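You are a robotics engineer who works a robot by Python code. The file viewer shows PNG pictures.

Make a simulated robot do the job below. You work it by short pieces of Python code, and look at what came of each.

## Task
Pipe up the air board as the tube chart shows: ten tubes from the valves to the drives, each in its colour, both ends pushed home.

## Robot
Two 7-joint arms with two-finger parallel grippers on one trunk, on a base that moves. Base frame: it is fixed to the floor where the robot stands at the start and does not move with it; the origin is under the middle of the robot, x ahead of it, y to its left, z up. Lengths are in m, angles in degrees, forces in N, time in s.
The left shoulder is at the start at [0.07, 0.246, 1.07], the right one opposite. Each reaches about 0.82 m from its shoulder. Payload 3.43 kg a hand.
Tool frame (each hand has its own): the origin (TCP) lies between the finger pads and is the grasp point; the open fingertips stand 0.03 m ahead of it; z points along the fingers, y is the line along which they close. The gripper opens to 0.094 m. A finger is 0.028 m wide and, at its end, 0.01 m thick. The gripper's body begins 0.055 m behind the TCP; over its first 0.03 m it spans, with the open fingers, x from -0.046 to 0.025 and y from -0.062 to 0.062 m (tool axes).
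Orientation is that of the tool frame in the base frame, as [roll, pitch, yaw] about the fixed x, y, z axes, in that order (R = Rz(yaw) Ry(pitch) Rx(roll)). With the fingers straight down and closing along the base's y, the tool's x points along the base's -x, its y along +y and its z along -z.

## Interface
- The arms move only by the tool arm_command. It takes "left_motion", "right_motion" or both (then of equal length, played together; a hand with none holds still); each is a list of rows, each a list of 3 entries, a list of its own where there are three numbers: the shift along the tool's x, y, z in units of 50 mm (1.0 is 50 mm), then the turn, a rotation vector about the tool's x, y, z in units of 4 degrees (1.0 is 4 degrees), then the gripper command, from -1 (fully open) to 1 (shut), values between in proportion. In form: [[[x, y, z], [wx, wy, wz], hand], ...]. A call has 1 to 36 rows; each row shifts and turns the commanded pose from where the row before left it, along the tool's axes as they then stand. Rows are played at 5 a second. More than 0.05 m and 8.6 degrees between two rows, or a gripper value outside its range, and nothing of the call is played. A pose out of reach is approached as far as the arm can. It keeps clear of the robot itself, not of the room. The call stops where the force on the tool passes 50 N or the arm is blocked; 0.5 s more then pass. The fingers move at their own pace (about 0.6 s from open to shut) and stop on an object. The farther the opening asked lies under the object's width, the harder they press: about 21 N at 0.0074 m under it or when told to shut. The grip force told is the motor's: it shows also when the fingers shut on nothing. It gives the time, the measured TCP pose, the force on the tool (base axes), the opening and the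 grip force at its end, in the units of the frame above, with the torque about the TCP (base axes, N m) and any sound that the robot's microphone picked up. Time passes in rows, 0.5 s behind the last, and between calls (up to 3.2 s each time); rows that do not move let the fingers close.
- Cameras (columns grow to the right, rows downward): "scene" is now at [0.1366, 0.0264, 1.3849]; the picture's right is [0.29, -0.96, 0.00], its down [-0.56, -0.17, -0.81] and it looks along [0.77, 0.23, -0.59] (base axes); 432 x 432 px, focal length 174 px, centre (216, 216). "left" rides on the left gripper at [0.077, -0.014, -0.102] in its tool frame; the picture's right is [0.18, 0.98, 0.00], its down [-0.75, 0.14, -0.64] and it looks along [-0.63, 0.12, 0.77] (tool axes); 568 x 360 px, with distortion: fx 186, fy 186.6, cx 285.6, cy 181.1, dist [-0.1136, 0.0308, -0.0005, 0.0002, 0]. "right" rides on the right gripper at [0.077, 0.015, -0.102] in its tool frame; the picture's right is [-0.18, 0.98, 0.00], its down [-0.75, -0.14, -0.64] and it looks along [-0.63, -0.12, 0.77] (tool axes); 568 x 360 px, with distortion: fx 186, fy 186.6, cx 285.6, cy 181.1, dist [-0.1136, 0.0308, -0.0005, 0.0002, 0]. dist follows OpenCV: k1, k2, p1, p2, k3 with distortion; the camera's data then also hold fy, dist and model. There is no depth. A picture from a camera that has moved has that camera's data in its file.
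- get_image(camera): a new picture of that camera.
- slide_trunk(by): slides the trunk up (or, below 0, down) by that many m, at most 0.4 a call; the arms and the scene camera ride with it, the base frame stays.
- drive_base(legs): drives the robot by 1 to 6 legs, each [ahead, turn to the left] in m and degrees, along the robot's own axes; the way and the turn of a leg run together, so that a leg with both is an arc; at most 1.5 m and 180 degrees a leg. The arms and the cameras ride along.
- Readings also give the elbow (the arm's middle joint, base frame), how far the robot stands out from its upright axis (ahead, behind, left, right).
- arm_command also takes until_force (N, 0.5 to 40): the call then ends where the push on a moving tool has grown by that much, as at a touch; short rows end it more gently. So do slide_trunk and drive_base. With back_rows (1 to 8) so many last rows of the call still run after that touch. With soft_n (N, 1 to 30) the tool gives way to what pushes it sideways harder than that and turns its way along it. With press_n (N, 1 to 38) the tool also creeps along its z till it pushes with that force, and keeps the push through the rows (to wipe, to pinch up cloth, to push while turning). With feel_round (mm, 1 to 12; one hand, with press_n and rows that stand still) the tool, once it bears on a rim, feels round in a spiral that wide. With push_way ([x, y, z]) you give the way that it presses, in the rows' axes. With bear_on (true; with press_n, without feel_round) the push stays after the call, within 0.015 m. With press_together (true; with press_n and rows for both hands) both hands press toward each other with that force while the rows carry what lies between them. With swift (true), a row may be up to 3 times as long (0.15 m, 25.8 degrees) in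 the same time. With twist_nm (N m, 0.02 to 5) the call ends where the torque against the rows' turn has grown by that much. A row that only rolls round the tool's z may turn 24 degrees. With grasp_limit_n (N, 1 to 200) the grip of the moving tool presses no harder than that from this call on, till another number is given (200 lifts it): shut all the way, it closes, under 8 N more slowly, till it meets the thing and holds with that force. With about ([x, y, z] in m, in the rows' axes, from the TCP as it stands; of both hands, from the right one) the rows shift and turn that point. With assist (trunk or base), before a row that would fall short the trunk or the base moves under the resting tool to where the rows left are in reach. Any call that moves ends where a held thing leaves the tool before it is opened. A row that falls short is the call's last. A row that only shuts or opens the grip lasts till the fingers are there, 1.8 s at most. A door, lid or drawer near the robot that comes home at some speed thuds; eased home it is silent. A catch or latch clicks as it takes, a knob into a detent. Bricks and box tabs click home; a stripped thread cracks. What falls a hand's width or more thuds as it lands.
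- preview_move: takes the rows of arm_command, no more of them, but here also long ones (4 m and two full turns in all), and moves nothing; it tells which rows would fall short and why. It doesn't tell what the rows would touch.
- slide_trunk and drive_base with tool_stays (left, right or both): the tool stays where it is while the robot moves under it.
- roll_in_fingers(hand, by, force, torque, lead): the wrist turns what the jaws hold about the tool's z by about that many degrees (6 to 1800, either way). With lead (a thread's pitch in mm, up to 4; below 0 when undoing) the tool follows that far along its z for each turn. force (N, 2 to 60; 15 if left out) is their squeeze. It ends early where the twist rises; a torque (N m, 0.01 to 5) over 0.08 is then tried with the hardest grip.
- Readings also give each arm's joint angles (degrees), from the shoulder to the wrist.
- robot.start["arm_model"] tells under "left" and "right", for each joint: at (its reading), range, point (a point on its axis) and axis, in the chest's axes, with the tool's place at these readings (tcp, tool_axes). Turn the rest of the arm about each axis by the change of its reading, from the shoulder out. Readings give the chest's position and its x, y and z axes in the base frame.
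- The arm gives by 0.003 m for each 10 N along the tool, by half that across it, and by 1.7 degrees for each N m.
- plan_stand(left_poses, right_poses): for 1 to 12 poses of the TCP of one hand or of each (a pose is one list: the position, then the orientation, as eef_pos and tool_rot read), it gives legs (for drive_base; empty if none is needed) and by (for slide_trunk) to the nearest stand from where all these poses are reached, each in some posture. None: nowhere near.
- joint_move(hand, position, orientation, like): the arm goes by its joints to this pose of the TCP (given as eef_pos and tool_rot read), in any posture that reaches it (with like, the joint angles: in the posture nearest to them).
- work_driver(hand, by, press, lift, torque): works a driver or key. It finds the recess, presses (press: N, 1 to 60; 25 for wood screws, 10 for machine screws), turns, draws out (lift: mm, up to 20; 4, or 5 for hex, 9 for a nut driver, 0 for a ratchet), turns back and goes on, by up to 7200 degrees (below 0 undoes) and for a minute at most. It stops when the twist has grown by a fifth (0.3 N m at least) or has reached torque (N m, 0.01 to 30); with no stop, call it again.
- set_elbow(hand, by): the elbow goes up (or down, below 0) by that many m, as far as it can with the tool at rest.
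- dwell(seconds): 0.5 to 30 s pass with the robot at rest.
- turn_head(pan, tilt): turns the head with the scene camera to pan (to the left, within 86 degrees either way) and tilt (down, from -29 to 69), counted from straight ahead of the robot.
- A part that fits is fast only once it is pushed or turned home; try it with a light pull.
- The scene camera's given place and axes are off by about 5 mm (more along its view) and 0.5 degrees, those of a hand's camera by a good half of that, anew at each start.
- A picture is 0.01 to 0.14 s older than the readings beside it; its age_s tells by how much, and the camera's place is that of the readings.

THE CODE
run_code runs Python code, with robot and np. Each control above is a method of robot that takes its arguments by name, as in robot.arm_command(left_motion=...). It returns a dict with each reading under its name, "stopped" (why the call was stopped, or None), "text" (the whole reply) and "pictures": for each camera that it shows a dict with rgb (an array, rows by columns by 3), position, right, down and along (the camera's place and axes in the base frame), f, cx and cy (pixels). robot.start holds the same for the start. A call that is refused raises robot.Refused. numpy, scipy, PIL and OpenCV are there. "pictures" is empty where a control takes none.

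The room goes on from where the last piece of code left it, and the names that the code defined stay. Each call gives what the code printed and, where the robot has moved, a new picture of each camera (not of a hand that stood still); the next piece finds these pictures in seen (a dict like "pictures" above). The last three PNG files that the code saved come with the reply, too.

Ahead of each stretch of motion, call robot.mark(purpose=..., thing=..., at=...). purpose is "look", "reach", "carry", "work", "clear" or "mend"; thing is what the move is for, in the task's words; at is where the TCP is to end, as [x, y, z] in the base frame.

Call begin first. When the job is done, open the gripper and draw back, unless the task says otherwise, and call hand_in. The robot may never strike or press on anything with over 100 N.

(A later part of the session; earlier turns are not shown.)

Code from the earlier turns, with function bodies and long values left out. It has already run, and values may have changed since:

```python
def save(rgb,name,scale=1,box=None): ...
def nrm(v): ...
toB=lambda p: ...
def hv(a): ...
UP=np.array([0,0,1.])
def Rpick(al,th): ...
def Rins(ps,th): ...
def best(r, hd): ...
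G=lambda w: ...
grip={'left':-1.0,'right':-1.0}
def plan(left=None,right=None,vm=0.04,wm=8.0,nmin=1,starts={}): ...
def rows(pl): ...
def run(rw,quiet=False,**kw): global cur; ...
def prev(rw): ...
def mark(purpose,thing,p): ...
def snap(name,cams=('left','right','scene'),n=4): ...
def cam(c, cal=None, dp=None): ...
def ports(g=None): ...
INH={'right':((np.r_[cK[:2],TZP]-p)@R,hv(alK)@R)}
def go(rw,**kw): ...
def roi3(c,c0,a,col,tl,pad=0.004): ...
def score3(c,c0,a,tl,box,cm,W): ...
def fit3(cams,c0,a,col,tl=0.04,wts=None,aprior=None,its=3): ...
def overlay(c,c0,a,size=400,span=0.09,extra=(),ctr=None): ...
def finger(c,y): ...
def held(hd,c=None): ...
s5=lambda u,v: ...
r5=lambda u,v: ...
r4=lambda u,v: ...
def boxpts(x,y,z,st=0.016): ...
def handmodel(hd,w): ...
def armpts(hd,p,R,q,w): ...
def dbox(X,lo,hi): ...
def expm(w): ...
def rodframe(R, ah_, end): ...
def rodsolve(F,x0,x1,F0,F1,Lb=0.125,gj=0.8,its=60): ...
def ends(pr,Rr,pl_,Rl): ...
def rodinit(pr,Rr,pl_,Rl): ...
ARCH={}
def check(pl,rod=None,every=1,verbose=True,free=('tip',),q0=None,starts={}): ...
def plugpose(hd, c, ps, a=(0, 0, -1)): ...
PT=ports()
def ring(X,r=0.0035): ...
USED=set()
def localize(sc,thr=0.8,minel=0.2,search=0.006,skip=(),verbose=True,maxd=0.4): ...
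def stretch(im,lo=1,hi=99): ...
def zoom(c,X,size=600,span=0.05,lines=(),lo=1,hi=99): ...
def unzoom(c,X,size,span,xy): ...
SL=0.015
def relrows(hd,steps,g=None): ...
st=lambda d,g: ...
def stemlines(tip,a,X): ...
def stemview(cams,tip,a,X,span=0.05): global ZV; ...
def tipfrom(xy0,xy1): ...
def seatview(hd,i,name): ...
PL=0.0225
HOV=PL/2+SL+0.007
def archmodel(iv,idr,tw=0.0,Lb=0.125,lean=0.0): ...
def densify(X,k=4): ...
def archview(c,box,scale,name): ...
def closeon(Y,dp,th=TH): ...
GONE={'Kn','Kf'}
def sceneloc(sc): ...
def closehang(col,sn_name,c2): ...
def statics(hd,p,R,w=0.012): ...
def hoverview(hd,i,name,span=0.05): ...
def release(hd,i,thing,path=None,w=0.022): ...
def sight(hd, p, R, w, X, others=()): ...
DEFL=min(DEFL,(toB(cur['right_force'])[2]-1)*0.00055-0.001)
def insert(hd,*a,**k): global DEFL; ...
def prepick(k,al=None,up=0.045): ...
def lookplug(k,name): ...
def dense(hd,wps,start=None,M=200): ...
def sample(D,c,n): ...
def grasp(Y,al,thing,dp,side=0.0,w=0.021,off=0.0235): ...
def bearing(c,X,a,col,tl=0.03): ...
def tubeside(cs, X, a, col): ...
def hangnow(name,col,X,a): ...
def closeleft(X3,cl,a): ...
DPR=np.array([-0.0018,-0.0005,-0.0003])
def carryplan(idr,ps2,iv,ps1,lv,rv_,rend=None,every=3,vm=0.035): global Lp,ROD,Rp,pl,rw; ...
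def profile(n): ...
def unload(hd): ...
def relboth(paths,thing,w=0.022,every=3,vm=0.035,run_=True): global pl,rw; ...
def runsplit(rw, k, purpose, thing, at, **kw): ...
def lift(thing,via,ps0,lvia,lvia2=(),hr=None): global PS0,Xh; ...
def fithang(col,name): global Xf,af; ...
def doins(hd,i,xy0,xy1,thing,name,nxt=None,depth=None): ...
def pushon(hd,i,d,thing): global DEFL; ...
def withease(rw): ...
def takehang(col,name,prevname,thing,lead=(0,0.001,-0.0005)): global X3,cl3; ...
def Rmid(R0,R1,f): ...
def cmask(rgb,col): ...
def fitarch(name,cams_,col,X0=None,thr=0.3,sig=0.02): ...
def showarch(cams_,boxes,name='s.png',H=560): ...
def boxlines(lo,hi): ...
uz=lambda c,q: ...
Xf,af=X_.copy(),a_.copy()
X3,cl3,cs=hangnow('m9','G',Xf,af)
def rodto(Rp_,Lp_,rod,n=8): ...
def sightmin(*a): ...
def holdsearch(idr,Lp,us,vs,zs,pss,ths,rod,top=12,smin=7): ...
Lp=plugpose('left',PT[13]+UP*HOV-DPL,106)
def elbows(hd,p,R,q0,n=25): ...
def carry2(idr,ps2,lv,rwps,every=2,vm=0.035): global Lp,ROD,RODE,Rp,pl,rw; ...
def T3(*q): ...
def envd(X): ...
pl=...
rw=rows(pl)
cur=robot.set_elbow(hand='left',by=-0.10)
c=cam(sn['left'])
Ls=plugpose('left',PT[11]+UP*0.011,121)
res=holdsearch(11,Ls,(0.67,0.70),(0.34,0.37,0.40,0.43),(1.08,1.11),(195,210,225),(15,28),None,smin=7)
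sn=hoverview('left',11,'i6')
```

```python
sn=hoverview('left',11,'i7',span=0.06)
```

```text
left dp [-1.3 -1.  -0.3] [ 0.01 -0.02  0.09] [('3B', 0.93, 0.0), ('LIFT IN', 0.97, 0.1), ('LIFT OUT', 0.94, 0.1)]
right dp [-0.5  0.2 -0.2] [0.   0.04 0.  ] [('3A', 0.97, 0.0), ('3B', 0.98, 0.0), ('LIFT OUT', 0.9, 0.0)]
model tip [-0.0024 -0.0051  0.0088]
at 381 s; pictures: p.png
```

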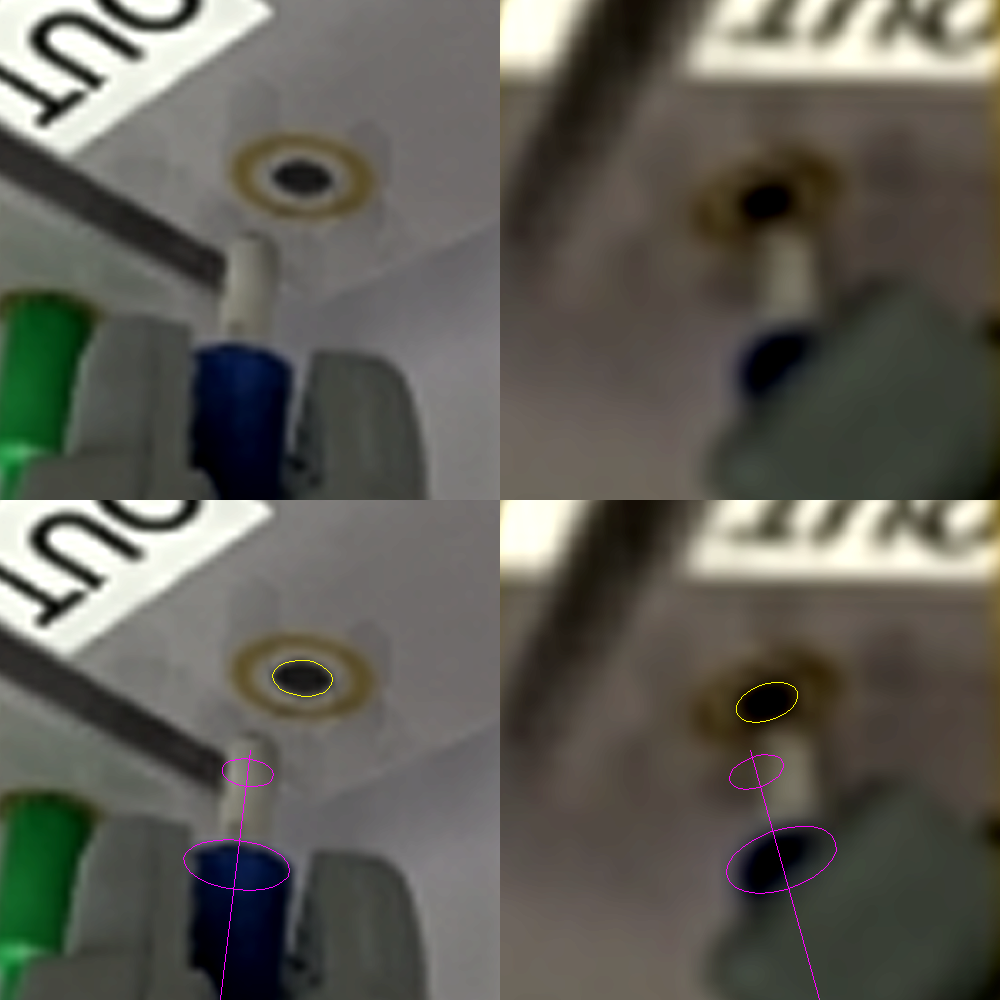

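```python
c0,c1=ZV[0];print(Lp[0],best(cur,'left')[0])
T1,e1=tipfrom((253,236),(785,236));B1,e2=tipfrom((241,365),(790,352));print(T1-PT[11],e1,B1-PT[11],e2,np.linalg.norm(T1-B1),nrm(T1-B1))
h_=held('left',c0)
def inhand(x):
    t=np.radians(x[2]);a=c0['Rt']@np.array([np.sin(t),0,np.cos(t)]);return c0['tcp']+c0['Rt']@np.array([x[0],0,x[1]]),a
at=nrm(T1-B1)@c0['Rt'];ct=(B1-nrm(T1-B1)*PL/2-c0['tcp'])@c0['Rt'];print('in tool',ct,np.degrees(np.arctan2(at[0],at[2])),INH['left'])
X_,a_=inhand([ct[0],ct[2],np.degrees(np.arctan2(at[0],at[2]))])
save(np.vstack([np.hstack([zoom(c,X_,500,0.09) for c in (c0,c1)]),np.hstack([overlay(c,X_,a_,500,0.09) for c in (c0,c1)])]),'p.png')
```

```text
[0.8338 0.5014 0.9669] [0.8316 0.4976 0.9687]
[-0.0048 -0.002   0.0091] [array([-0.1, -0.3]), array([-0. ,  0.2])] [-0.0027 -0.0042  0.0237] [array([-0.2, -0.6]), array([-0. ,  0.3])] 0.014884251236913603 [-0.1383  0.1449 -0.9797]
in tool [-0.0026  0.0006  0.0307] 46.29809903993971 (array([-0.0018, -0.    ,  0.0297]), array([0.5733, 0.    , 0.8193]))
at 381 s; pictures: p.png
```

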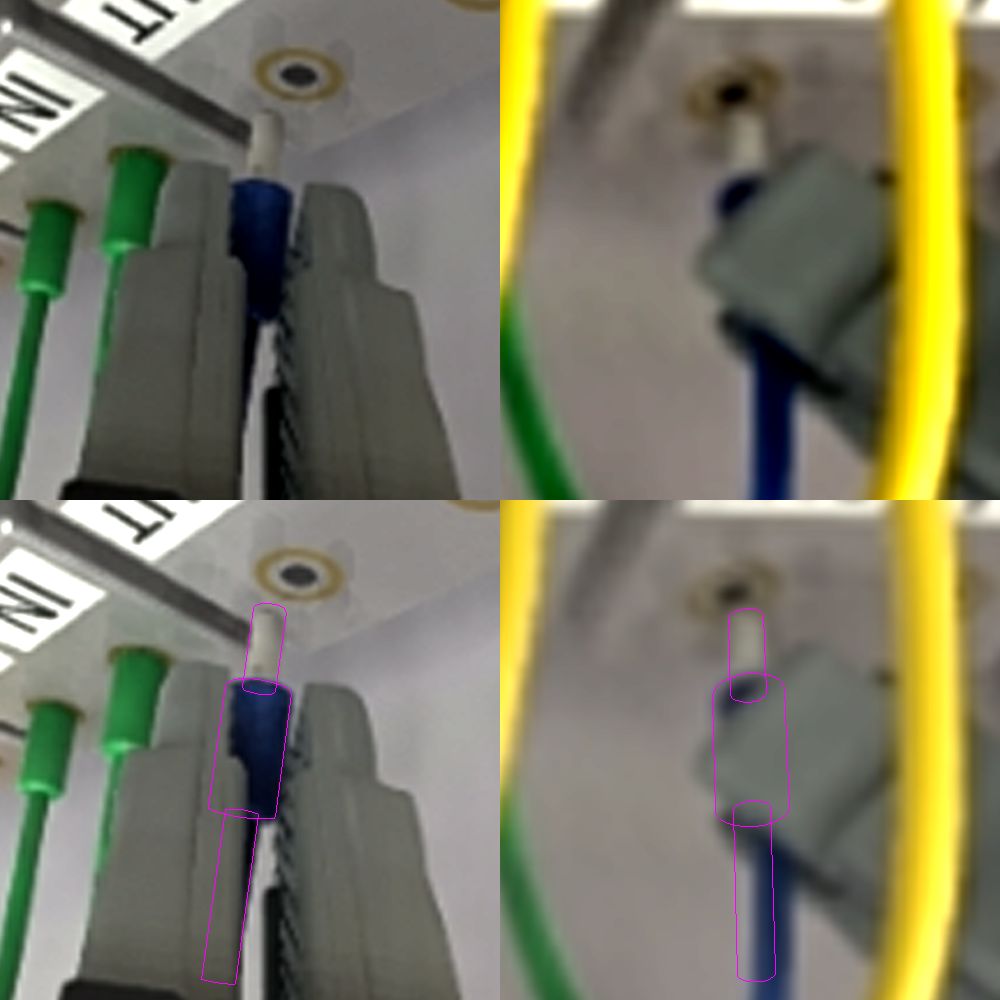

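```python
T1,_=tipfrom((253,238),(781,238));tt=(T1-c0['tcp'])@c0['Rt'];t=np.radians(41);a_t=np.array([np.sin(t),0,np.cos(t)])
INH['left']=((tt-a_t*(PL/2+SL))*[1,0,1],a_t);print(INH['left'])
p,R=best(cur,'left');dpl=c0['tcp']-p
Rn=Rins(124,39.5);pn=PT[11]+UP*0.006-Rn@tt-dpl
print(statics('left',pn,Rn),statics('left',pn-UP*0.021,Rn))
mark("work","blue plug into LIFT OUT",pn-UP*0.021)
r=go(rows(plan(left=[(pn,Rn,None)],vm=0.006,wm=2.5)),quiet=True);print(r['stopped'],toB(r['left_force']))
sn=hoverview('left',11,'i8')
```

```text
(array([-0.0013, -0.    ,  0.0292]), array([0.6561, 0.    , 0.7547]))
(['body/wall 36', 'wrist/bottle 20', 'body/1A -2', 'body/1B 14'], np.float64(0.0), [97.0, 52.0, 73.0, 77.0, -40.0, -57.0, -31.0]) (['body/wall 36', 'wrist/bottle 20', 'body/1A 2'], np.float64(0.0), [95.0, 52.0, 73.0, 77.0, -41.0, -55.0, -33.0])
None [0.5677 0.4216 0.3   ]
left dp [-0.7 -1.4 -1.1] [-0.07  0.02  0.04] [('3B', 0.92, 0.0), ('LIFT IN', 0.98, 0.1), ('LIFT OUT', 0.89, 0.1)]
right dp [ 0.9 -0.3 -0.2] [-0.08  0.02  0.05] [('3A', 0.97, 0.0), ('3B', 0.97, 0.0), ('LIFT OUT', 0.87, 0.0)]
model tip [0.0014 0.0007 0.0061]
at 382 s; pictures: scene, left, p.png
```

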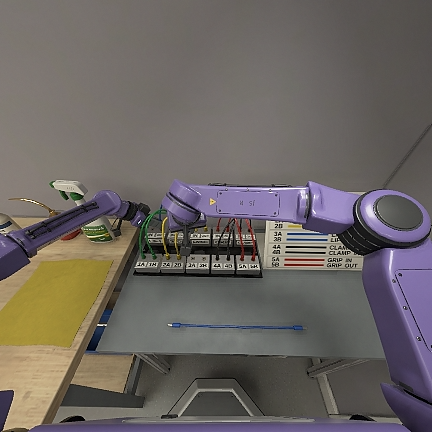

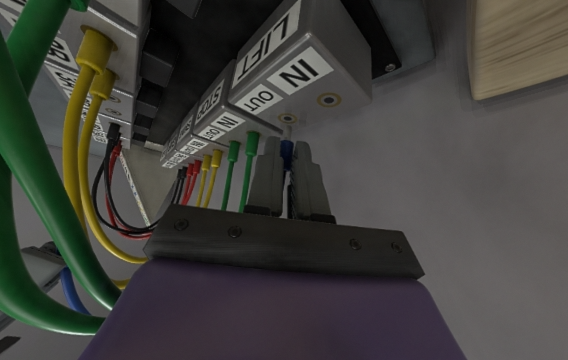

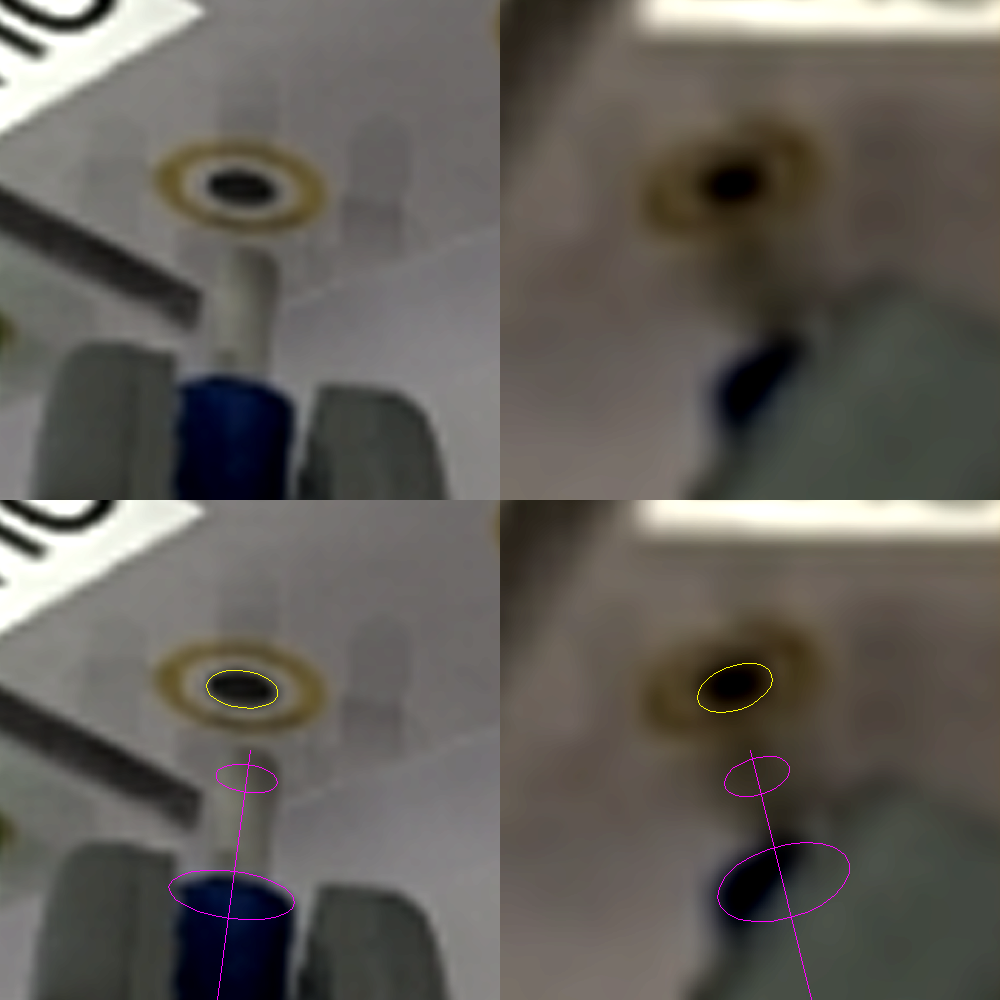

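```python
ok=doins('left',11,(251,251),(746,252),"blue plug into LIFT OUT",'i9',nxt=None)
print(ok)
```

```text
tip [0.0018 0.0004 0.0061] [array([0., 0.]), array([ 0., -0.])]
tip in tool [0.0157 0.0002 0.0493] model [0.0159 0.     0.049 ]
moved [-0.0019  0.0003 -0.0223] depth 0.0162 defl 0.0078 F [ 0.3 -0.  15.4] ['heard: snap'] None z 0.03285445352959537
unloaded to 2.5 None [ 0.0004 -0.0007  0.0003]
True
at 386 s; pictures: scene, left, s.png
```

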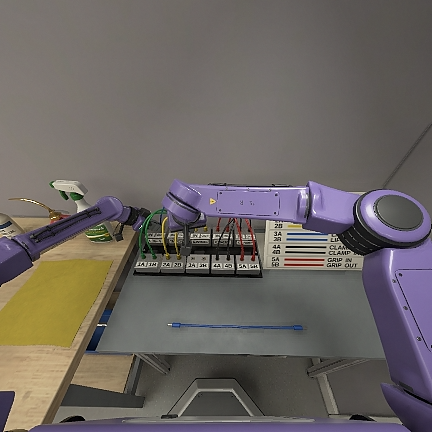

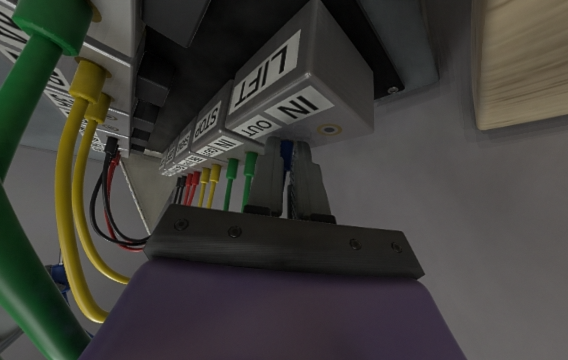

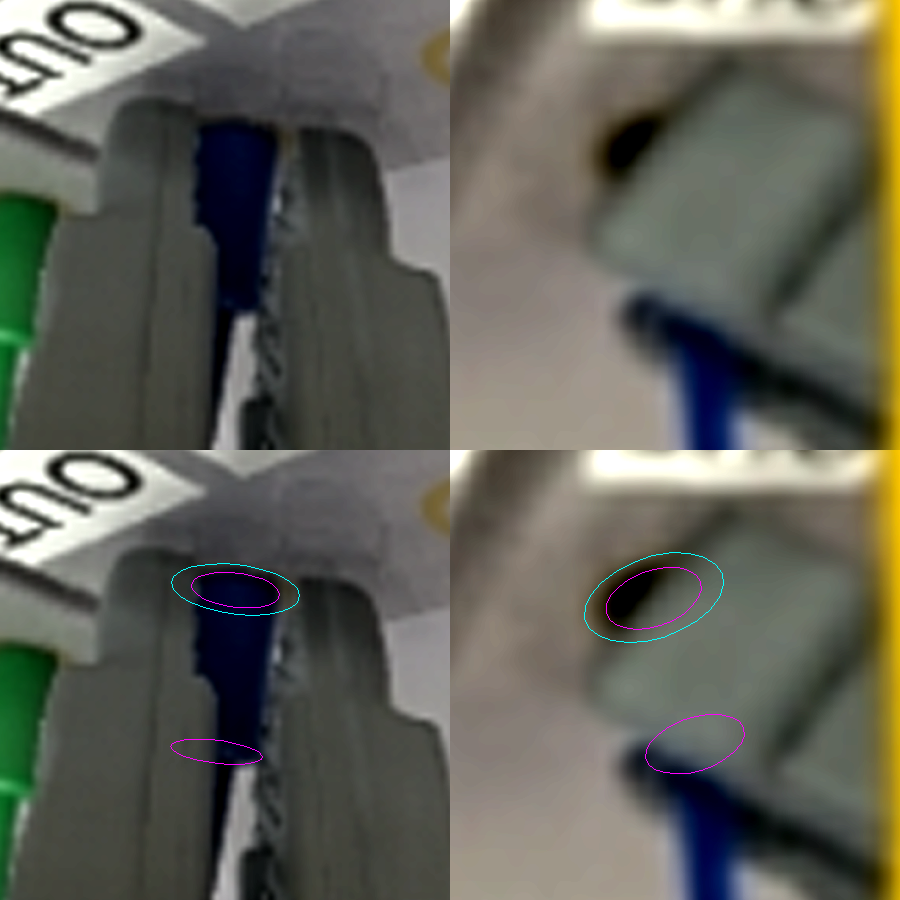

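```python
sn=snap('i10',n=4);cr_=localize(sn['right'],maxd=0.7);cs_=sceneloc(sn['scene']);cl_=localize(sn['left'],minel=0.15)
showarch([cr_,cs_],[(310,100,470,240),(100,180,200,280)],H=640)
for k in ('1A','1B'): print(k,(((ARCH[k]-cl_['tcp'])@cl_['Rt'])[14:50:3]*1e3).round().astype(int).tolist())
```

```text
right dp [-0.2 -0.6 -0.1] [-0.03  0.01 -0.01] [('3A', 0.97, 0.0), ('3B', 0.97, 0.0)]
left dp [-1.3 -0.8 -0.9] [-0.01  0.01  0.01] [('LIFT IN', 0.95, 0.0)]
1A [[35, -80, -77], [22, -77, -83], [8, -74, -89], [-6, -70, -93], [-19, -65, -95], [-32, -61, -95], [-45, -57, -93], [-56, -53, -89], [-66, -51, -82], [-75, -49, -72], [-83, -49, -61], [-89, -49, -48]]
1B [[18, -106, -65], [8, -104, -75], [-2, -100, -84], [-14, -96, -91], [-26, -91, -97], [-39, -84, -100], [-51, -77, -99], [-64, -70, -96], [-74, -62, -89], [-83, -54, -80], [-89, -48, -68], [-93, -42, -55]]
at 386 s; pictures: s.png
```

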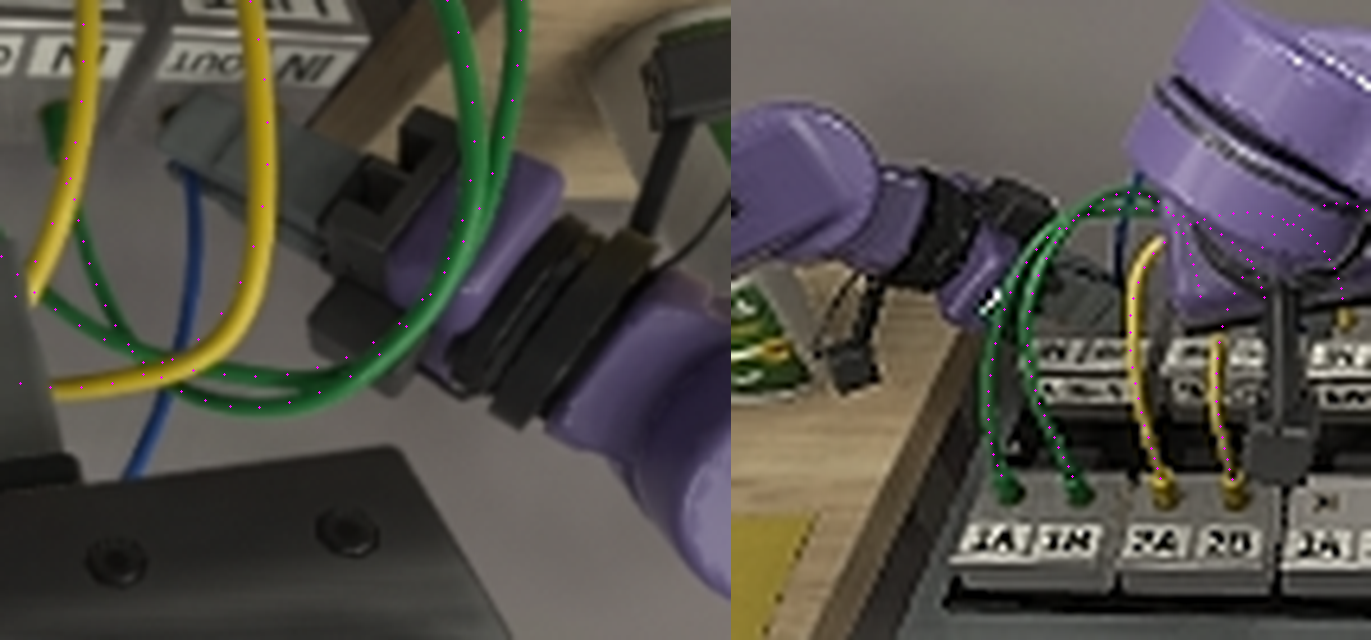

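```python
o=rodto(best(cur,'right'),best(cur,'left'),RODE,2);print(o[:4]);ARCH['3B']=o[4]
for ps in (180,188,195,202):
    P_=plugpose('right',PT[5]+UP*0.011,ps);A_=ARCH.pop('3B');print('R',ps,statics('right',*P_));ARCH['3B']=A_
Rp=plugpose('right',PT[5]+UP*HOV-DPR,190)
for p,ps in [((0.63,0.42,0.985),120),((0.64,0.43,0.985),115),((0.645,0.42,0.985),110),((0.62,0.42,0.985),110)]:
    print(p,ps,statics('left',np.array(p),Rins(ps,38),0.04)[0],sight('left',np.array(p),Rins(ps,38),0.04,PT[5]+UP*0.012,[('right',*Rp)]))
def relplan(hd,path,other=None,w=0.022,vm=0.035,every=2):
    # open in place, then follow the path; the other hand may move along after the opening
    global rw,pl
    p,R=best(cur,hd);n_=nrm(R[:,0]*[1,1,0]);st=lambda d,g:[[float(x) for x in np.array(d)@R/0.05],[0,0,0],g]
    head=[st(UP*0.0005,G(w)),st(UP*0.003+n_*0.003,G(w))];p1=p+UP*0.0035+n_*0.003
    g0=dict(grip);grip[hd]=G(w);oth='left' if hd=='right' else 'right'
    pl=plan(**{hd:path,oth:other},vm=vm,starts={hd:(p1,R)});grip.update(g0);check(pl,None,every);rr=rows(pl)
    rw={hd+'_motion':head+rr[hd+'_motion']}
    if other: rw[oth+'_motion']=[[[0,0,0],[0,0,0],grip[oth]]]*2+rr[oth+'_motion']
    prev(rw)
p,R=best(cur,'left')
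relplan('left',[(p+hv(124)*0.016+UP*0.014,Rins(123,33),G(0.022)),((0.826,0.522,1.0),Rins(121,27),G(0.026)),((0.815,0.53,1.085),Rins(128,25),G(0.032)),((0.745,0.53,1.115),Rins(128,28),G(0.036)),((0.655,0.505,1.075),Rins(120,34),G(0.04)),((0.63,0.43,0.985),Rins(114,38),G(0.04))],every=1)
```

```text
({'left': 33, 'right': 49}, '1B', 17, 'top 1.117 tw 142 rmin 63 d 228 e 0.0001')
R 180 ([], np.float64(0.0), [106.0, 7.0, 64.0, 101.0, 42.0, 81.0, -99.0])
R 188 ([], np.float64(0.0), [107.0, 10.0, 64.0, 104.0, 41.0, 76.0, -103.0])
R 195 (['body/4A 14'], np.float64(0.0001), [106.0, 13.0, 64.0, 106.0, 42.0, 70.0, -108.0])
R 202 (['body/4A 8'], np.float64(0.0001), [106.0, 16.0, 64.0, 107.0, 43.0, 65.0, -113.0])
(0.63, 0.42, 0.985) 120 [] ('right:9', [284.0, 146.0], np.float64(0.29), 'az', -55)
(0.64, 0.43, 0.985) 115 [] ('right:10', [283.0, 147.0], np.float64(0.3), 'az', -60)
(0.645, 0.42, 0.985) 110 [] ('right:10', [292.0, 145.0], np.float64(0.29), 'az', -62)
(0.62, 0.42, 0.985) 110 [] ('own:5 right:10', [306.0, 150.0], np.float64(0.3), 'az', -58)
 0 L-R 140 body/tip | l  20 wrist/bottle ;   1 body/1A
 1 L-R 140 wrist/body | l  19 wrist/bottle ;   2 body/1A
 2 L-R 137 wrist/body | l  19 camera/bottle ;   0 body/1A
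 3 L-R 135 body/body | l  24 wrist/bottle ;  23 tip/3B
 4 L-R 130 body/body | l  34 wrist/bottle ;  23 finger/1A
 5 L-R 126 body/body | l  42 body/wall ;  30 tip/1A
 6 L-R 116 body/body | l  63 body/wall ;  32 tip/1A
 7 L-R 105 body/body | l  68 body/bottle ;  39 tip/1B
 8 L-R  99 body/body | l  81 body/bottle ;  49 tip/1B
 9 L-R  96 body/body | l 101 body/bottle ;  52 tip/1B
10 L-R  98 body/body | l 125 body/bottle ;  47 tip/1B
11 L-R  95 body/body | l 147 body/bottle ;  44 tip/1B
12 L-R  85 body/body | l 146 finger/valves ;  44 tip/1B
13 L-R  76 body/body | l 121 finger/valves ;  48 tip/2A
14 L-R  72 body/body | l 100 finger/valves ;  45 tip/2A
15 L-R  73 body/body | l  89 finger/valves ;  45 tip/2A
16 L-R  73 body/body | l  85 finger/valves ;  45 finger/2A
18 rows; every row is in reach
at 386 s; pictures: scene
```

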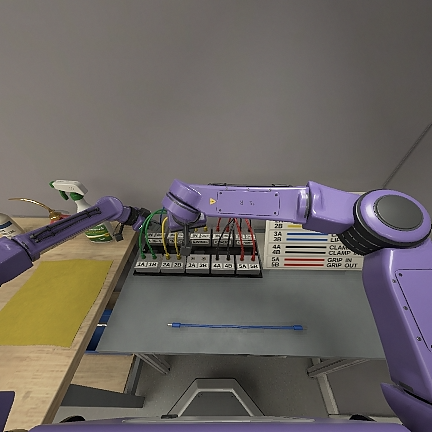

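```python
mark("clear","blue plug at LIFT OUT",(0.63,0.43,0.985))
r=run(withease(rw))
```

```text
stopped: None | t 390.3
  left [0.63   0.4323 0.9858] z [ 0.25 -0.56 -0.79] F [-0.1 -0.1  0. ] w 0.0406 0.1 q [114  76  62 127 -59 -56  -9] elb [0.34 0.77 1.17]
  right [0.6979 0.3403 1.0744] z [ 0.45  0.12 -0.88] F [0.3 0.2 0.1] w 0.0113 21.2 q [ 113    8   82   91   61   89 -136] elb [ 0.53 -0.01  1.26]
  >> left joints allow a turn about the tool's z of: [160.0, -280.0]
  >> stops so far: 1, the hardest at 82 N
at 390 s; pictures: scene, left
```

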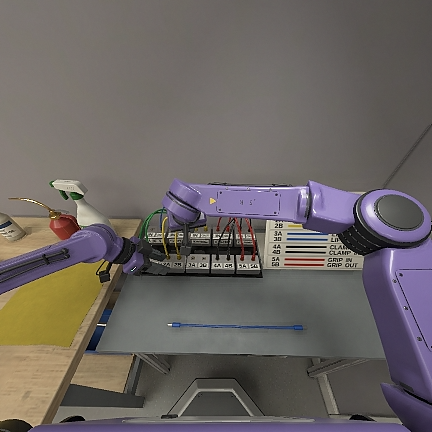

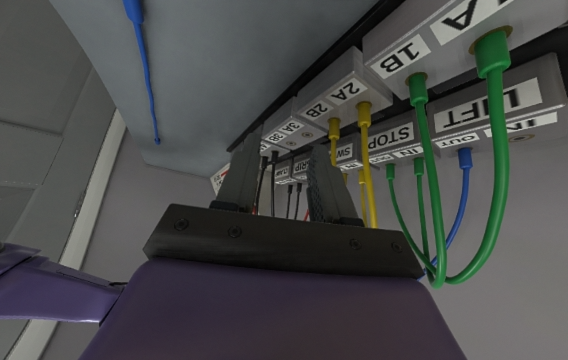

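```python
ARCH.pop('3B')
Rp=plugpose('right',PT[5]+UP*(HOV+0.001)-DPR,190)
pl=plan(right=[((0.697,0.305,1.0),Rins(191,33),None),(*Rp,None)],vm=0.012,wm=3);check(pl,None,3)
mark("carry","first blue tube's valve end to 3B",Rp[0])
r=go(rows(pl),until_force=5)
sn=hoverview('right',5,'i11',span=0.06)
```

```text
0 L-R  74 body/body | r 128 upper/head ;  34 tip/2B
 3 L-R  70 body/body | r 137 upper/head ;  38 tip/2B
 6 L-R  73 body/body | r 120 finger/valves ;  52 finger/2B
 9 L-R  73 tip/body | r  87 finger/valves ;  38 finger/4A
12 L-R  60 tip/body | r  56 finger/valves ;  27 finger/4A
14 L-R  58 tip/body | r  49 finger/valves ;  26 finger/4A
stopped: None | t 396.3
  left [0.6311 0.4321 0.9867] z [ 0.25 -0.56 -0.79] F [ 0.5 -0.9  0.1] w 0.0406 0.0 q [114  76  62 127 -59 -56  -9] elb [0.34 0.77 1.18]
  right [0.6909 0.2971 0.9484] z [ 0.57  0.1  -0.82] F [1.  0.2 0.3] w 0.0113 21.7 q [ 104   14   70  105   39   80 -111] elb [ 0.55 -0.04  1.21]
  >> right joints allow a turn about the tool's z of: [360.0, -80.0]
  >> stops so far: 1, the hardest at 82 N
right dp [-1.  -0.2 -0.1] [0.   0.02 0.01] [('3A', 0.96, 0.0), ('3B', 0.94, 0.0)]
left dp [-1.5 -0.3 -0.8] [-0.04  0.05 -0.  ] [('3A', 0.95, 0.1), ('3B', 0.96, 0.1)]
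model tip [0.0005 0.0018 0.0082]
at 400 s; pictures: scene, right, p.png
```

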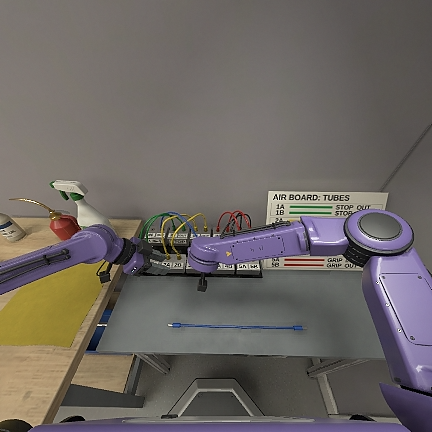

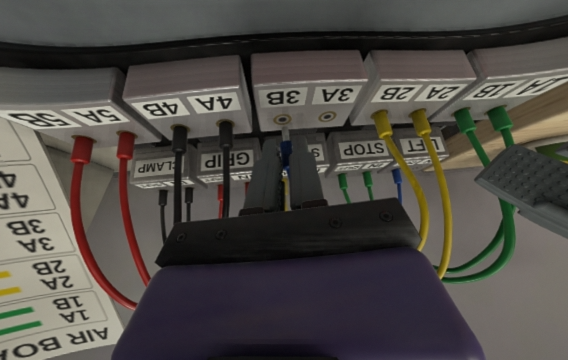

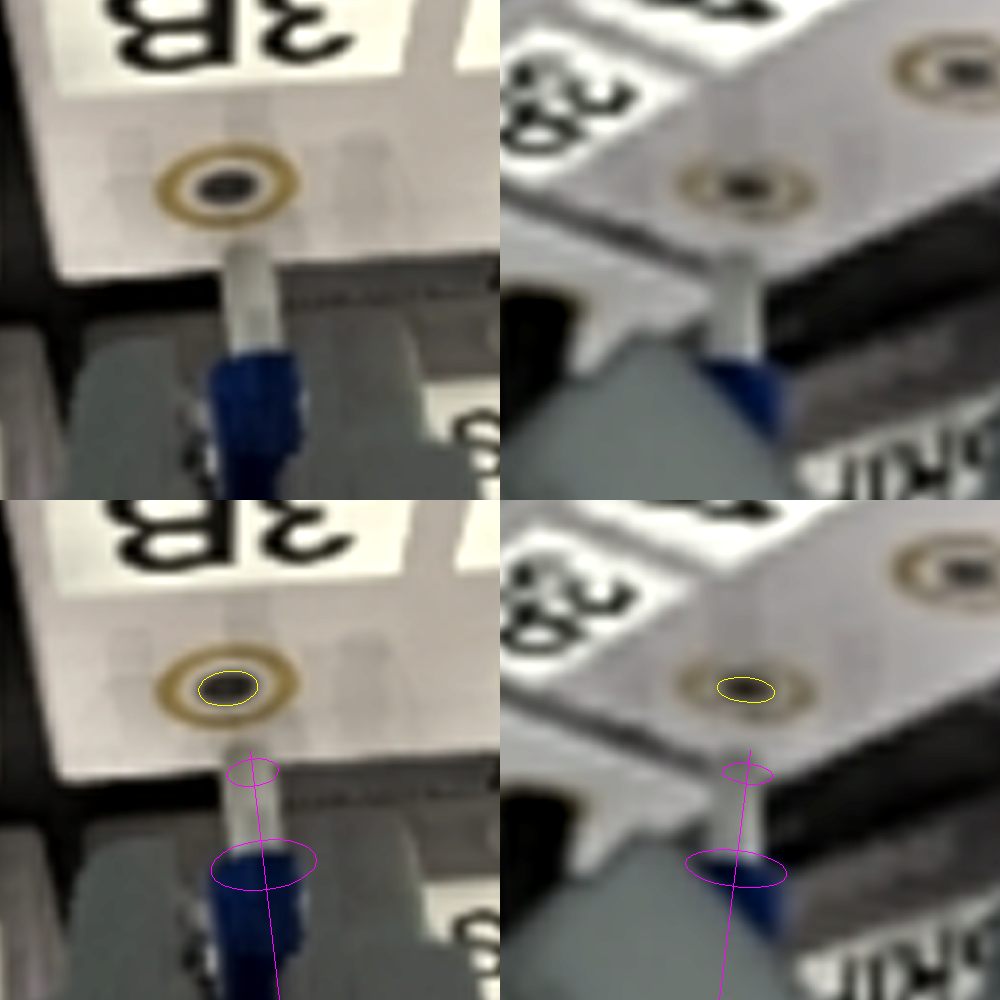

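```python
def insert2(hd,i,T1,C1,thing,depth=0.0235,uf=24):
    # tip into the hole first, then the plug's middle is brought over the hole while it sinks
    global DEFL
    X=ports()[i];p0,_=best(cur,hd);d=X-T1;hgt=-d[2];s=(T1-C1)*[1,1,0]
    mark("work",thing,p0+d+s-UP*0.015);k=min(0.003,max(hgt-0.003,0))
    steps=[[d[0]*0.7,d[1]*0.7,-k*0.3],[d[0]*0.3,d[1]*0.3,-k*0.7]] if np.hypot(*d[:2])>0.0025 else [[d[0],d[1],-k]]
    rest=hgt-k+depth;n1=int(np.ceil(rest/0.003));z=np.linspace(0,rest,n1+1)-(hgt-k);f=np.diff(np.clip((z-0.0025)/0.008,0,1))
    steps+=[[s[0]*g,s[1]*g,-rest/n1] for g in f]
    r=run(relrows(hd,steps),quiet=True,until_force=uf)
    mv=best(cur,hd)[0]-p0;heard=[l for l in r['text'].split('\n') if 'heard' in l];DEFL=min(hgt+depth+mv[2],(toB(r[hd+'_force'])[2]-1)*0.00055-0.001)
    print('moved',mv,'depth',round(-mv[2]-hgt,4),'F',toB(r[hd+'_force']).round(1),heard,r['stopped'],'z',best(cur,hd)[0][2]-X[2])
    return r['stopped'] is None and any('snap' in l for l in heard)
c0,c1=ZV[0]
T1,e1=tipfrom((246,247),(738,251));B1,e2=tipfrom((257,367),(737,368));a_=nrm(T1-B1)
print(T1-PT[5],e1,B1-PT[5],e2,np.linalg.norm(T1-B1),a_,np.degrees(np.arccos(-a_[2])))
C1=T1-a_*(SL+PL/2);print('centre',C1-PT[5],'in tool',(C1-c0['tcp'])@c0['Rt'],INH['right'][0],'model centre',held('right',c0)[0]-PT[5])
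```

```text
[-0.0008  0.0013  0.0086] [array([-0.,  0.]), array([-0., -0.])] [0.0011 0.0011 0.0229] [array([ 0. , -0.1]), array([0. , 0.1])] 0.014420104107748246 [-0.1309  0.0102 -0.9913] 7.545666415560144
centre [0.0027 0.001  0.0346] in tool [-0.0062 -0.0012  0.0331] [-0.0044  0.      0.0321] model centre [0.0004 0.0018 0.0344]
at 400 s; pictures: none, as the robot has not moved
```

```python
C1=(C1+held('right',c0)[0])/2;C1[1]=T1[1]-0.0002
ok=insert2('right',5,T1,C1,"blue plug into 3B",depth=0.0235)
if ok: unload('right');USED.add(5)
seatview('right',5,'i12');print(ok)
```

```text
moved [-0.0026 -0.0006 -0.0248] depth 0.0162 F [ 2.7 -0.9 15.8] ['heard: snap'] None z 0.033487453211030416
unloaded to 0.8 None [ 0.0013 -0.0006 -0.0004]
True
at 403 s; pictures: scene, right, p.png
```

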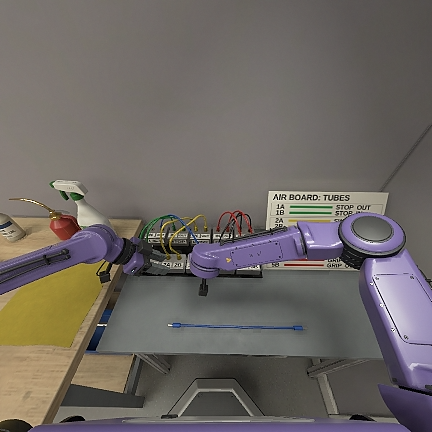

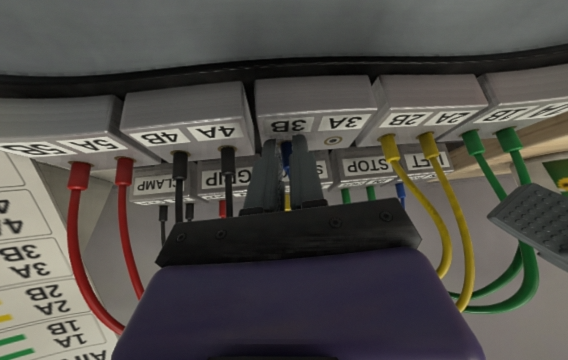

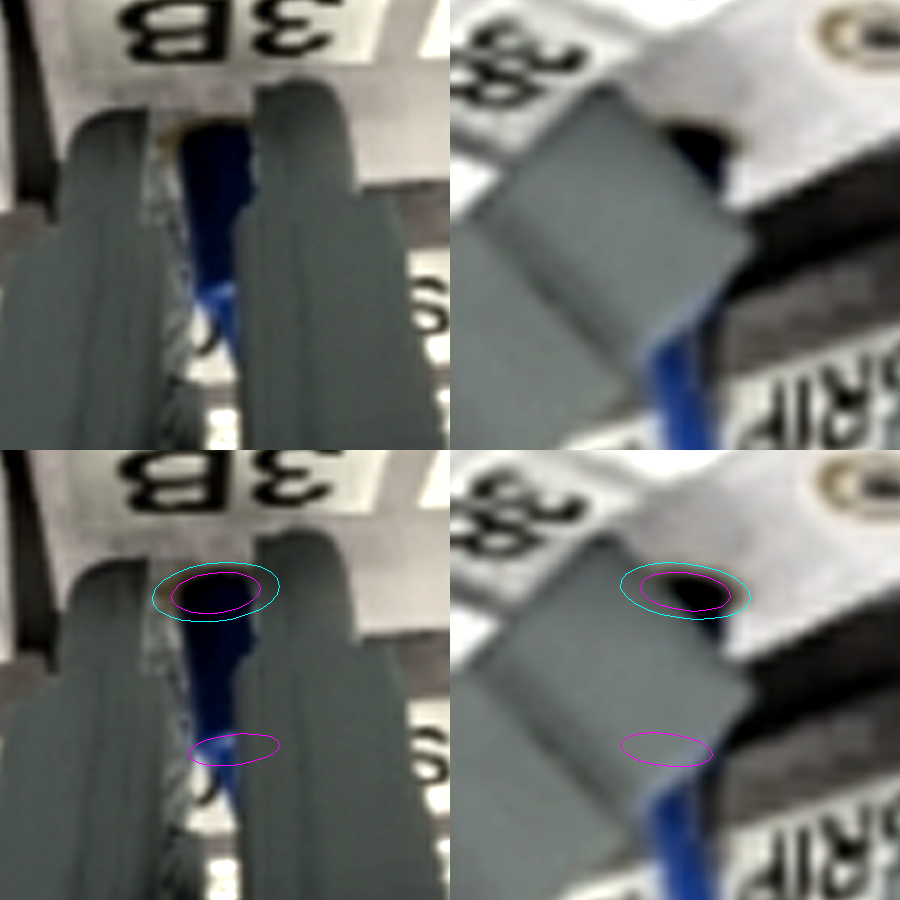

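```python
ARCH['3B']=densify(archmodel(5,11,0))
pp,Rg=prepick('BnL',89.4)
R0=best(cur,'right')[1]
relboth({'right':[((0.615,0.285,0.965),Rmid(R0,Rg,0.25),G(0.028)),((0.535,0.30,0.96),Rmid(R0,Rg,0.75),G(0.032)),(pp,Rg,G(0.032))]},"blue plug at 3B",every=2,vm=0.04)
print(statics('right',pp-UP*0.045,Rg,0.022))
```

```text
0 L-R  56 tip/body | r  27 finger/valves ;   7 tip/3B
 2 L-R  65 tip/body | r  50 finger/valves ;  37 tip/3B
 4 L-R  77 tip/finger | r  73 finger/valves ;  59 tip/3B
 6 L-R  76 tip/finger | r  85 finger/valves ;  79 tip/3B
 8 L-R  79 tip/finger | r  97 finger/table ;  98 tip/3B
10 L-R  82 tip/tip | r  94 finger/table ; 100 body/4A
12 L-R  85 tip/tip | r  91 finger/table ; 105 body/4A
14 L-R  91 tip/tip | r  88 finger/table ; 116 body/4B
16 L-R  95 tip/finger | r  73 finger/table ; 125 wrist/4B
18 L-R  99 tip/finger | r  61 finger/table ; 131 wrist/4B
19 L-R 100 tip/finger | r  59 finger/table ; 132 wrist/4B
21 rows; every row is in reach
(['body/table 23'], np.float64(0.0), [55.0, 37.0, 90.0, 126.0, 44.0, 40.0, -9.0])
at 403 s; pictures: scene
```

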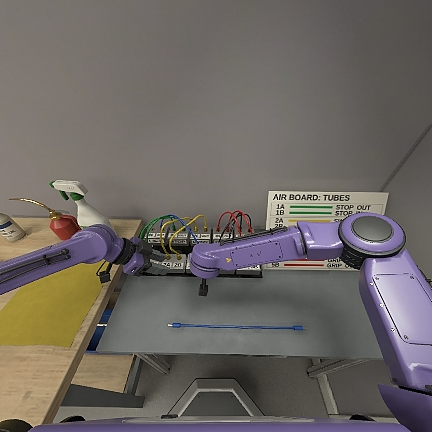

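```python
mark("clear","blue plug at 3B, then on to the second blue tube",pp)
r=run(withease(rw))
Y,al,dp=lookplug('BnL','j1')
```

```text
stopped: None | t 408.5
  left [0.6305 0.4324 0.9848] z [ 0.25 -0.56 -0.79] F [-0.6 -0.3  0.9] w 0.0406 0.1 q [114  76  62 127 -59 -56  -9] elb [0.34 0.77 1.18]
  right [0.497  0.3453 0.9239] z [ 0.01  0.82 -0.57] F [ 0.2  0.9 -0.8] w 0.0322 0.2 q [ 48  35 103 130  43  54 -15] elb [ 0.46 -0.14  0.99]
  >> right joints allow a turn about the tool's z of: [250.0, -340.0]
  >> stops so far: 1, the hardest at 82 N
no ports
BnL [0.4962 0.3692 0.8585] 90.1 0.98 was [0.4959 0.368  0.8585]
at 408 s; pictures: scene, right, p.png, s.png
```

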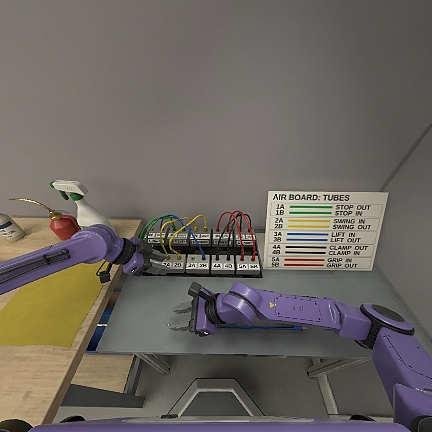

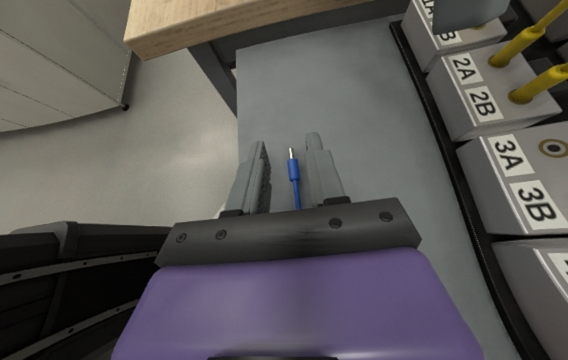

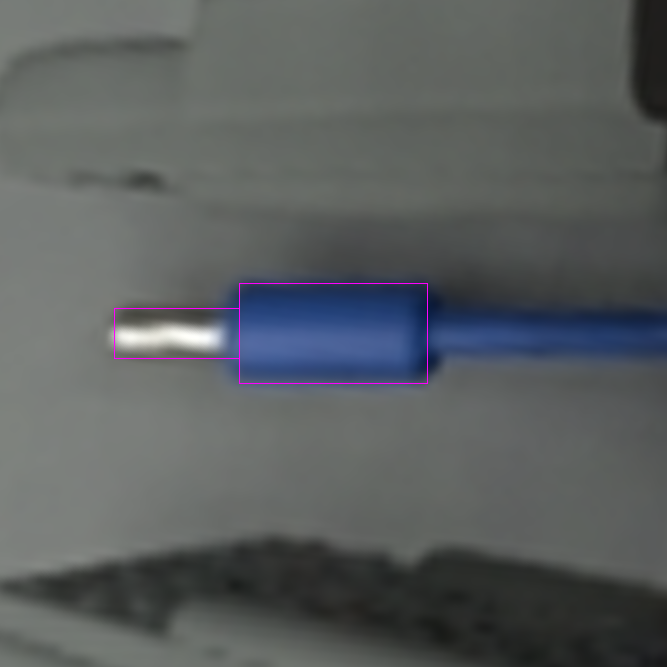

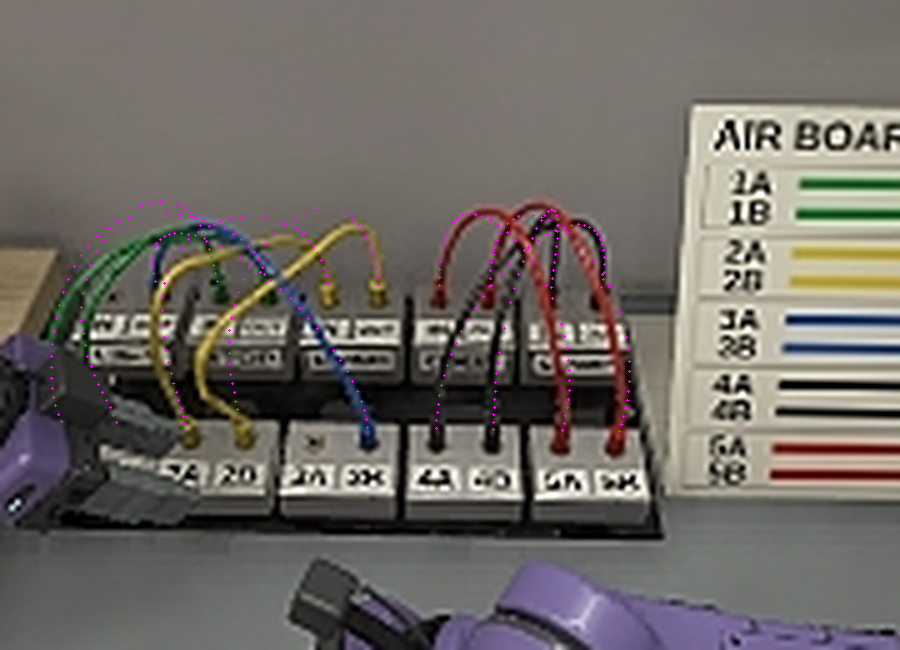

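```python
grasp(Y,al,"second blue tube's plug",dp,side=0,w=0.022,off=0.0225)
GONE.add('Bn');INH['right']=(INH['right'][0]+[-0.001,0,0.0014],INH['right'][1])
act=lift("second blue tube",[((0.50,0.29,1.03),Rpick(90,37),None),((0.52,0.255,1.19),Rpick(90,38),None),((0.55,0.27,1.262),Rpick(90,38),None)],110,None,[((0.585,0.35,0.99),Rins(111,41),None)])
```

```text
at [-0.0007 -0.0008  0.0017] None [-0.0292 -0.1979 -0.5   ]
stopped: None | t 411.6
  left [0.6303 0.4325 0.9848] z [ 0.25 -0.56 -0.79] F [ 0.  -0.4  0.1] w 0.0406 0.1 q [114  76  62 127 -59 -56  -9] elb [0.34 0.77 1.18]
  right [0.4954 0.3461 0.8807] z [-0.01  0.82 -0.57] F [-0.3  0.8 -0.2] w 0.0114 21.2 q [ 45  36  99 125  44  47 -19] elb [ 0.45 -0.14  0.98]
  >> right joints allow a turn about the tool's z of: [250.0, -330.0]
  >> stops so far: 1, the hardest at 82 N
(array([-0.005 ,  0.    ,  0.0316]), array([0.5736, 0.    , 0.8192]))
 0 L-R 106 body/camera | r  17 finger/table ; 123 wrist/5A
 3 L-R 105 finger/tip | r  89 elbow/table ; 141 wrist/5A
 6 L-R 118 body/tip | r 101 wrist/chest ; 161 body/4B
 9 L-R 155 body/tip | r 107 wrist/head ; 195 body/4B
12 L-R 195 wrist/tip | r 116 wrist/head ; 246 body/4B
15 L-R 166 wrist/tip | r 162 wrist/head ; 248 body/4B
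16 L-R 163 wrist/tip | r 163 upper/head ; 247 body/4B
 0 L-R 163 wrist/tip | l  85 finger/valves ;  44 finger/2A
 3 L-R 127 wrist/tip | l 100 finger/valves ;  89 finger/2B
 6 L-R  74 wrist/tip | l  94 wrist/chest ; 107 tip/4A
 8 L-R  67 wrist/tip | l  95 wrist/chest ; 106 tip/4B
at 412 s; pictures: scene, right, p.png
```

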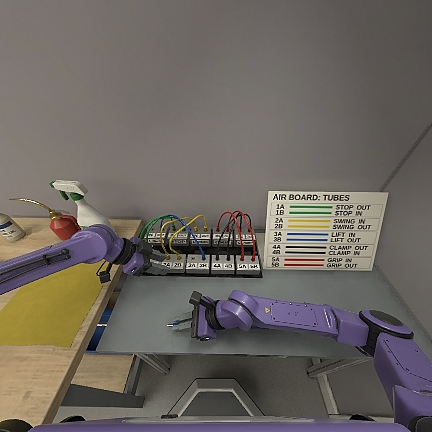

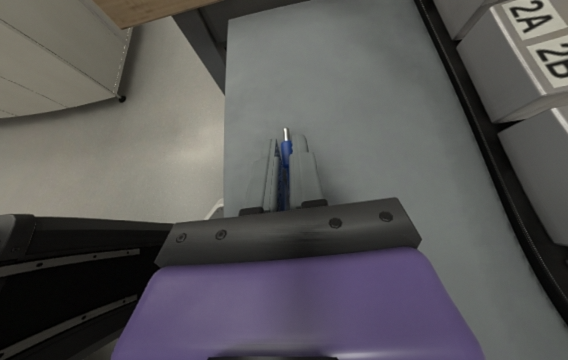

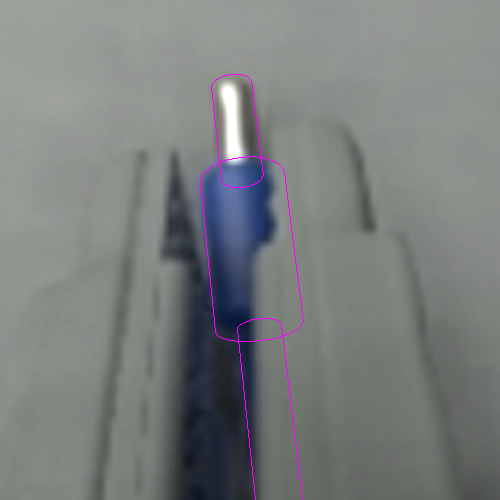

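```python
p,R=best(cur,'right');mark("reach","second blue tube's plug, a deeper grip",p-UP*0.0017)
st=lambda d,g:[[float(x) for x in np.array(d)@R/0.05],[0,0,0],g]
r=run({'right_motion':[st([0,0,0],G(0.018)),st([0,0.0005,-0.0016],G(0.018))]},quiet=True);print(best(cur,'right')[0]-p,toB(r['right_force']))
closeon(Y,dp);INH['right']=(INH['right'][0]+[-0.001,0,0.0014],INH['right'][1])
act=lift("second blue tube",[((0.50,0.29,1.03),Rpick(90,37),None),((0.52,0.255,1.19),Rpick(90,38),None),((0.55,0.27,1.262),Rpick(90,38),None)],110,None,[((0.585,0.35,0.99),Rins(111,41),None)])
```

```text
[ 0.0005  0.0005 -0.0021] [-0.9196 -0.0664 -0.5   ]
stopped: None | t 413.2
  left [0.6304 0.4325 0.9848] z [ 0.25 -0.56 -0.79] F [0.4 0.5 0.2] w 0.0406 0.0 q [114  76  62 127 -59 -56  -9] elb [0.34 0.77 1.18]
  right [0.4958 0.3465 0.8779] z [-0.01  0.82 -0.57] F [ 0.7  0.5 -0.4] w 0.0113 21.8 q [ 45  35  99 125  44  47 -20] elb [ 0.45 -0.14  0.97]
  >> right joints allow a turn about the tool's z of: [250.0, -330.0]
  >> stops so far: 1, the hardest at 82 N
(array([-0.0029,  0.    ,  0.0297]), array([0.5736, 0.    , 0.8192]))
 0 L-R 106 body/camera | r  14 finger/table ; 122 wrist/5A
 3 L-R 105 finger/tip | r  88 elbow/table ; 140 wrist/5A
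 6 L-R 118 body/tip | r 101 wrist/chest ; 161 body/4B
 9 L-R 155 body/tip | r 107 wrist/head ; 195 body/4B
12 L-R 195 wrist/tip | r 116 wrist/head ; 245 body/4B
15 L-R 166 wrist/tip | r 162 wrist/head ; 248 body/4B
16 L-R 163 wrist/tip | r 163 upper/head ; 247 body/4B
 0 L-R 163 wrist/tip | l  85 finger/valves ;  44 finger/2A
 3 L-R 127 wrist/tip | l 100 finger/valves ;  89 finger/2B
 6 L-R  72 wrist/tip | l  94 wrist/chest ; 107 tip/4A
 8 L-R  65 wrist/tip | l  95 wrist/chest ; 106 tip/4B
at 413 s; pictures: scene, p.png
```

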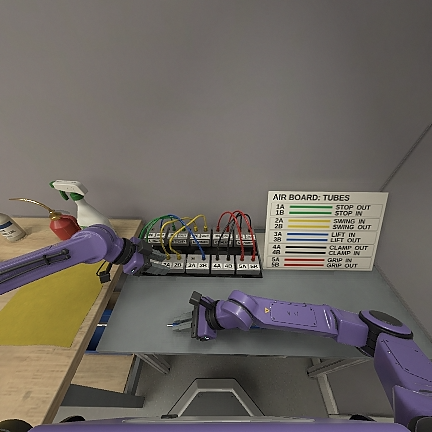

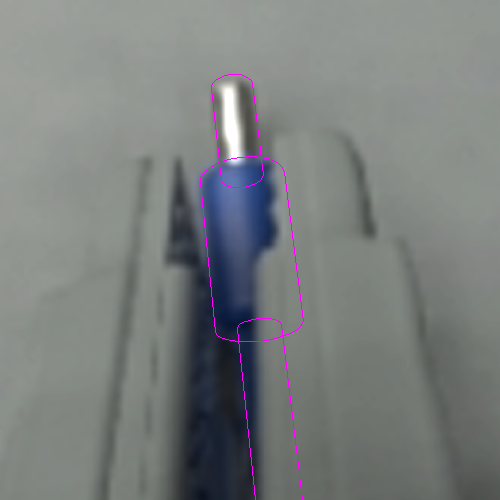

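```python
act()
```

```text
stopped: None | t 419.3
  left [0.5656 0.2452 0.9917] z [ 0.19 -0.64 -0.75] F [ 0.7 -0.   0.4] w 0.0406 0.0 q [109  46  68 134 -88 -40  33] elb [0.47 0.68 1.22]
  right [0.5824 0.3109 1.2717] z [ 0.    0.79 -0.62] F [-0.4 -0.5 -0.8] w 0.0113 21.1 q [ 96  28 124 105  86  85 -29] elb [ 0.53 -0.11  1.2 ]
  >> left joints allow a turn about the tool's z of: [200.0, -140.0]
  >> stops so far: 1, the hardest at 82 N
at 419 s; pictures: scene, right, left
```

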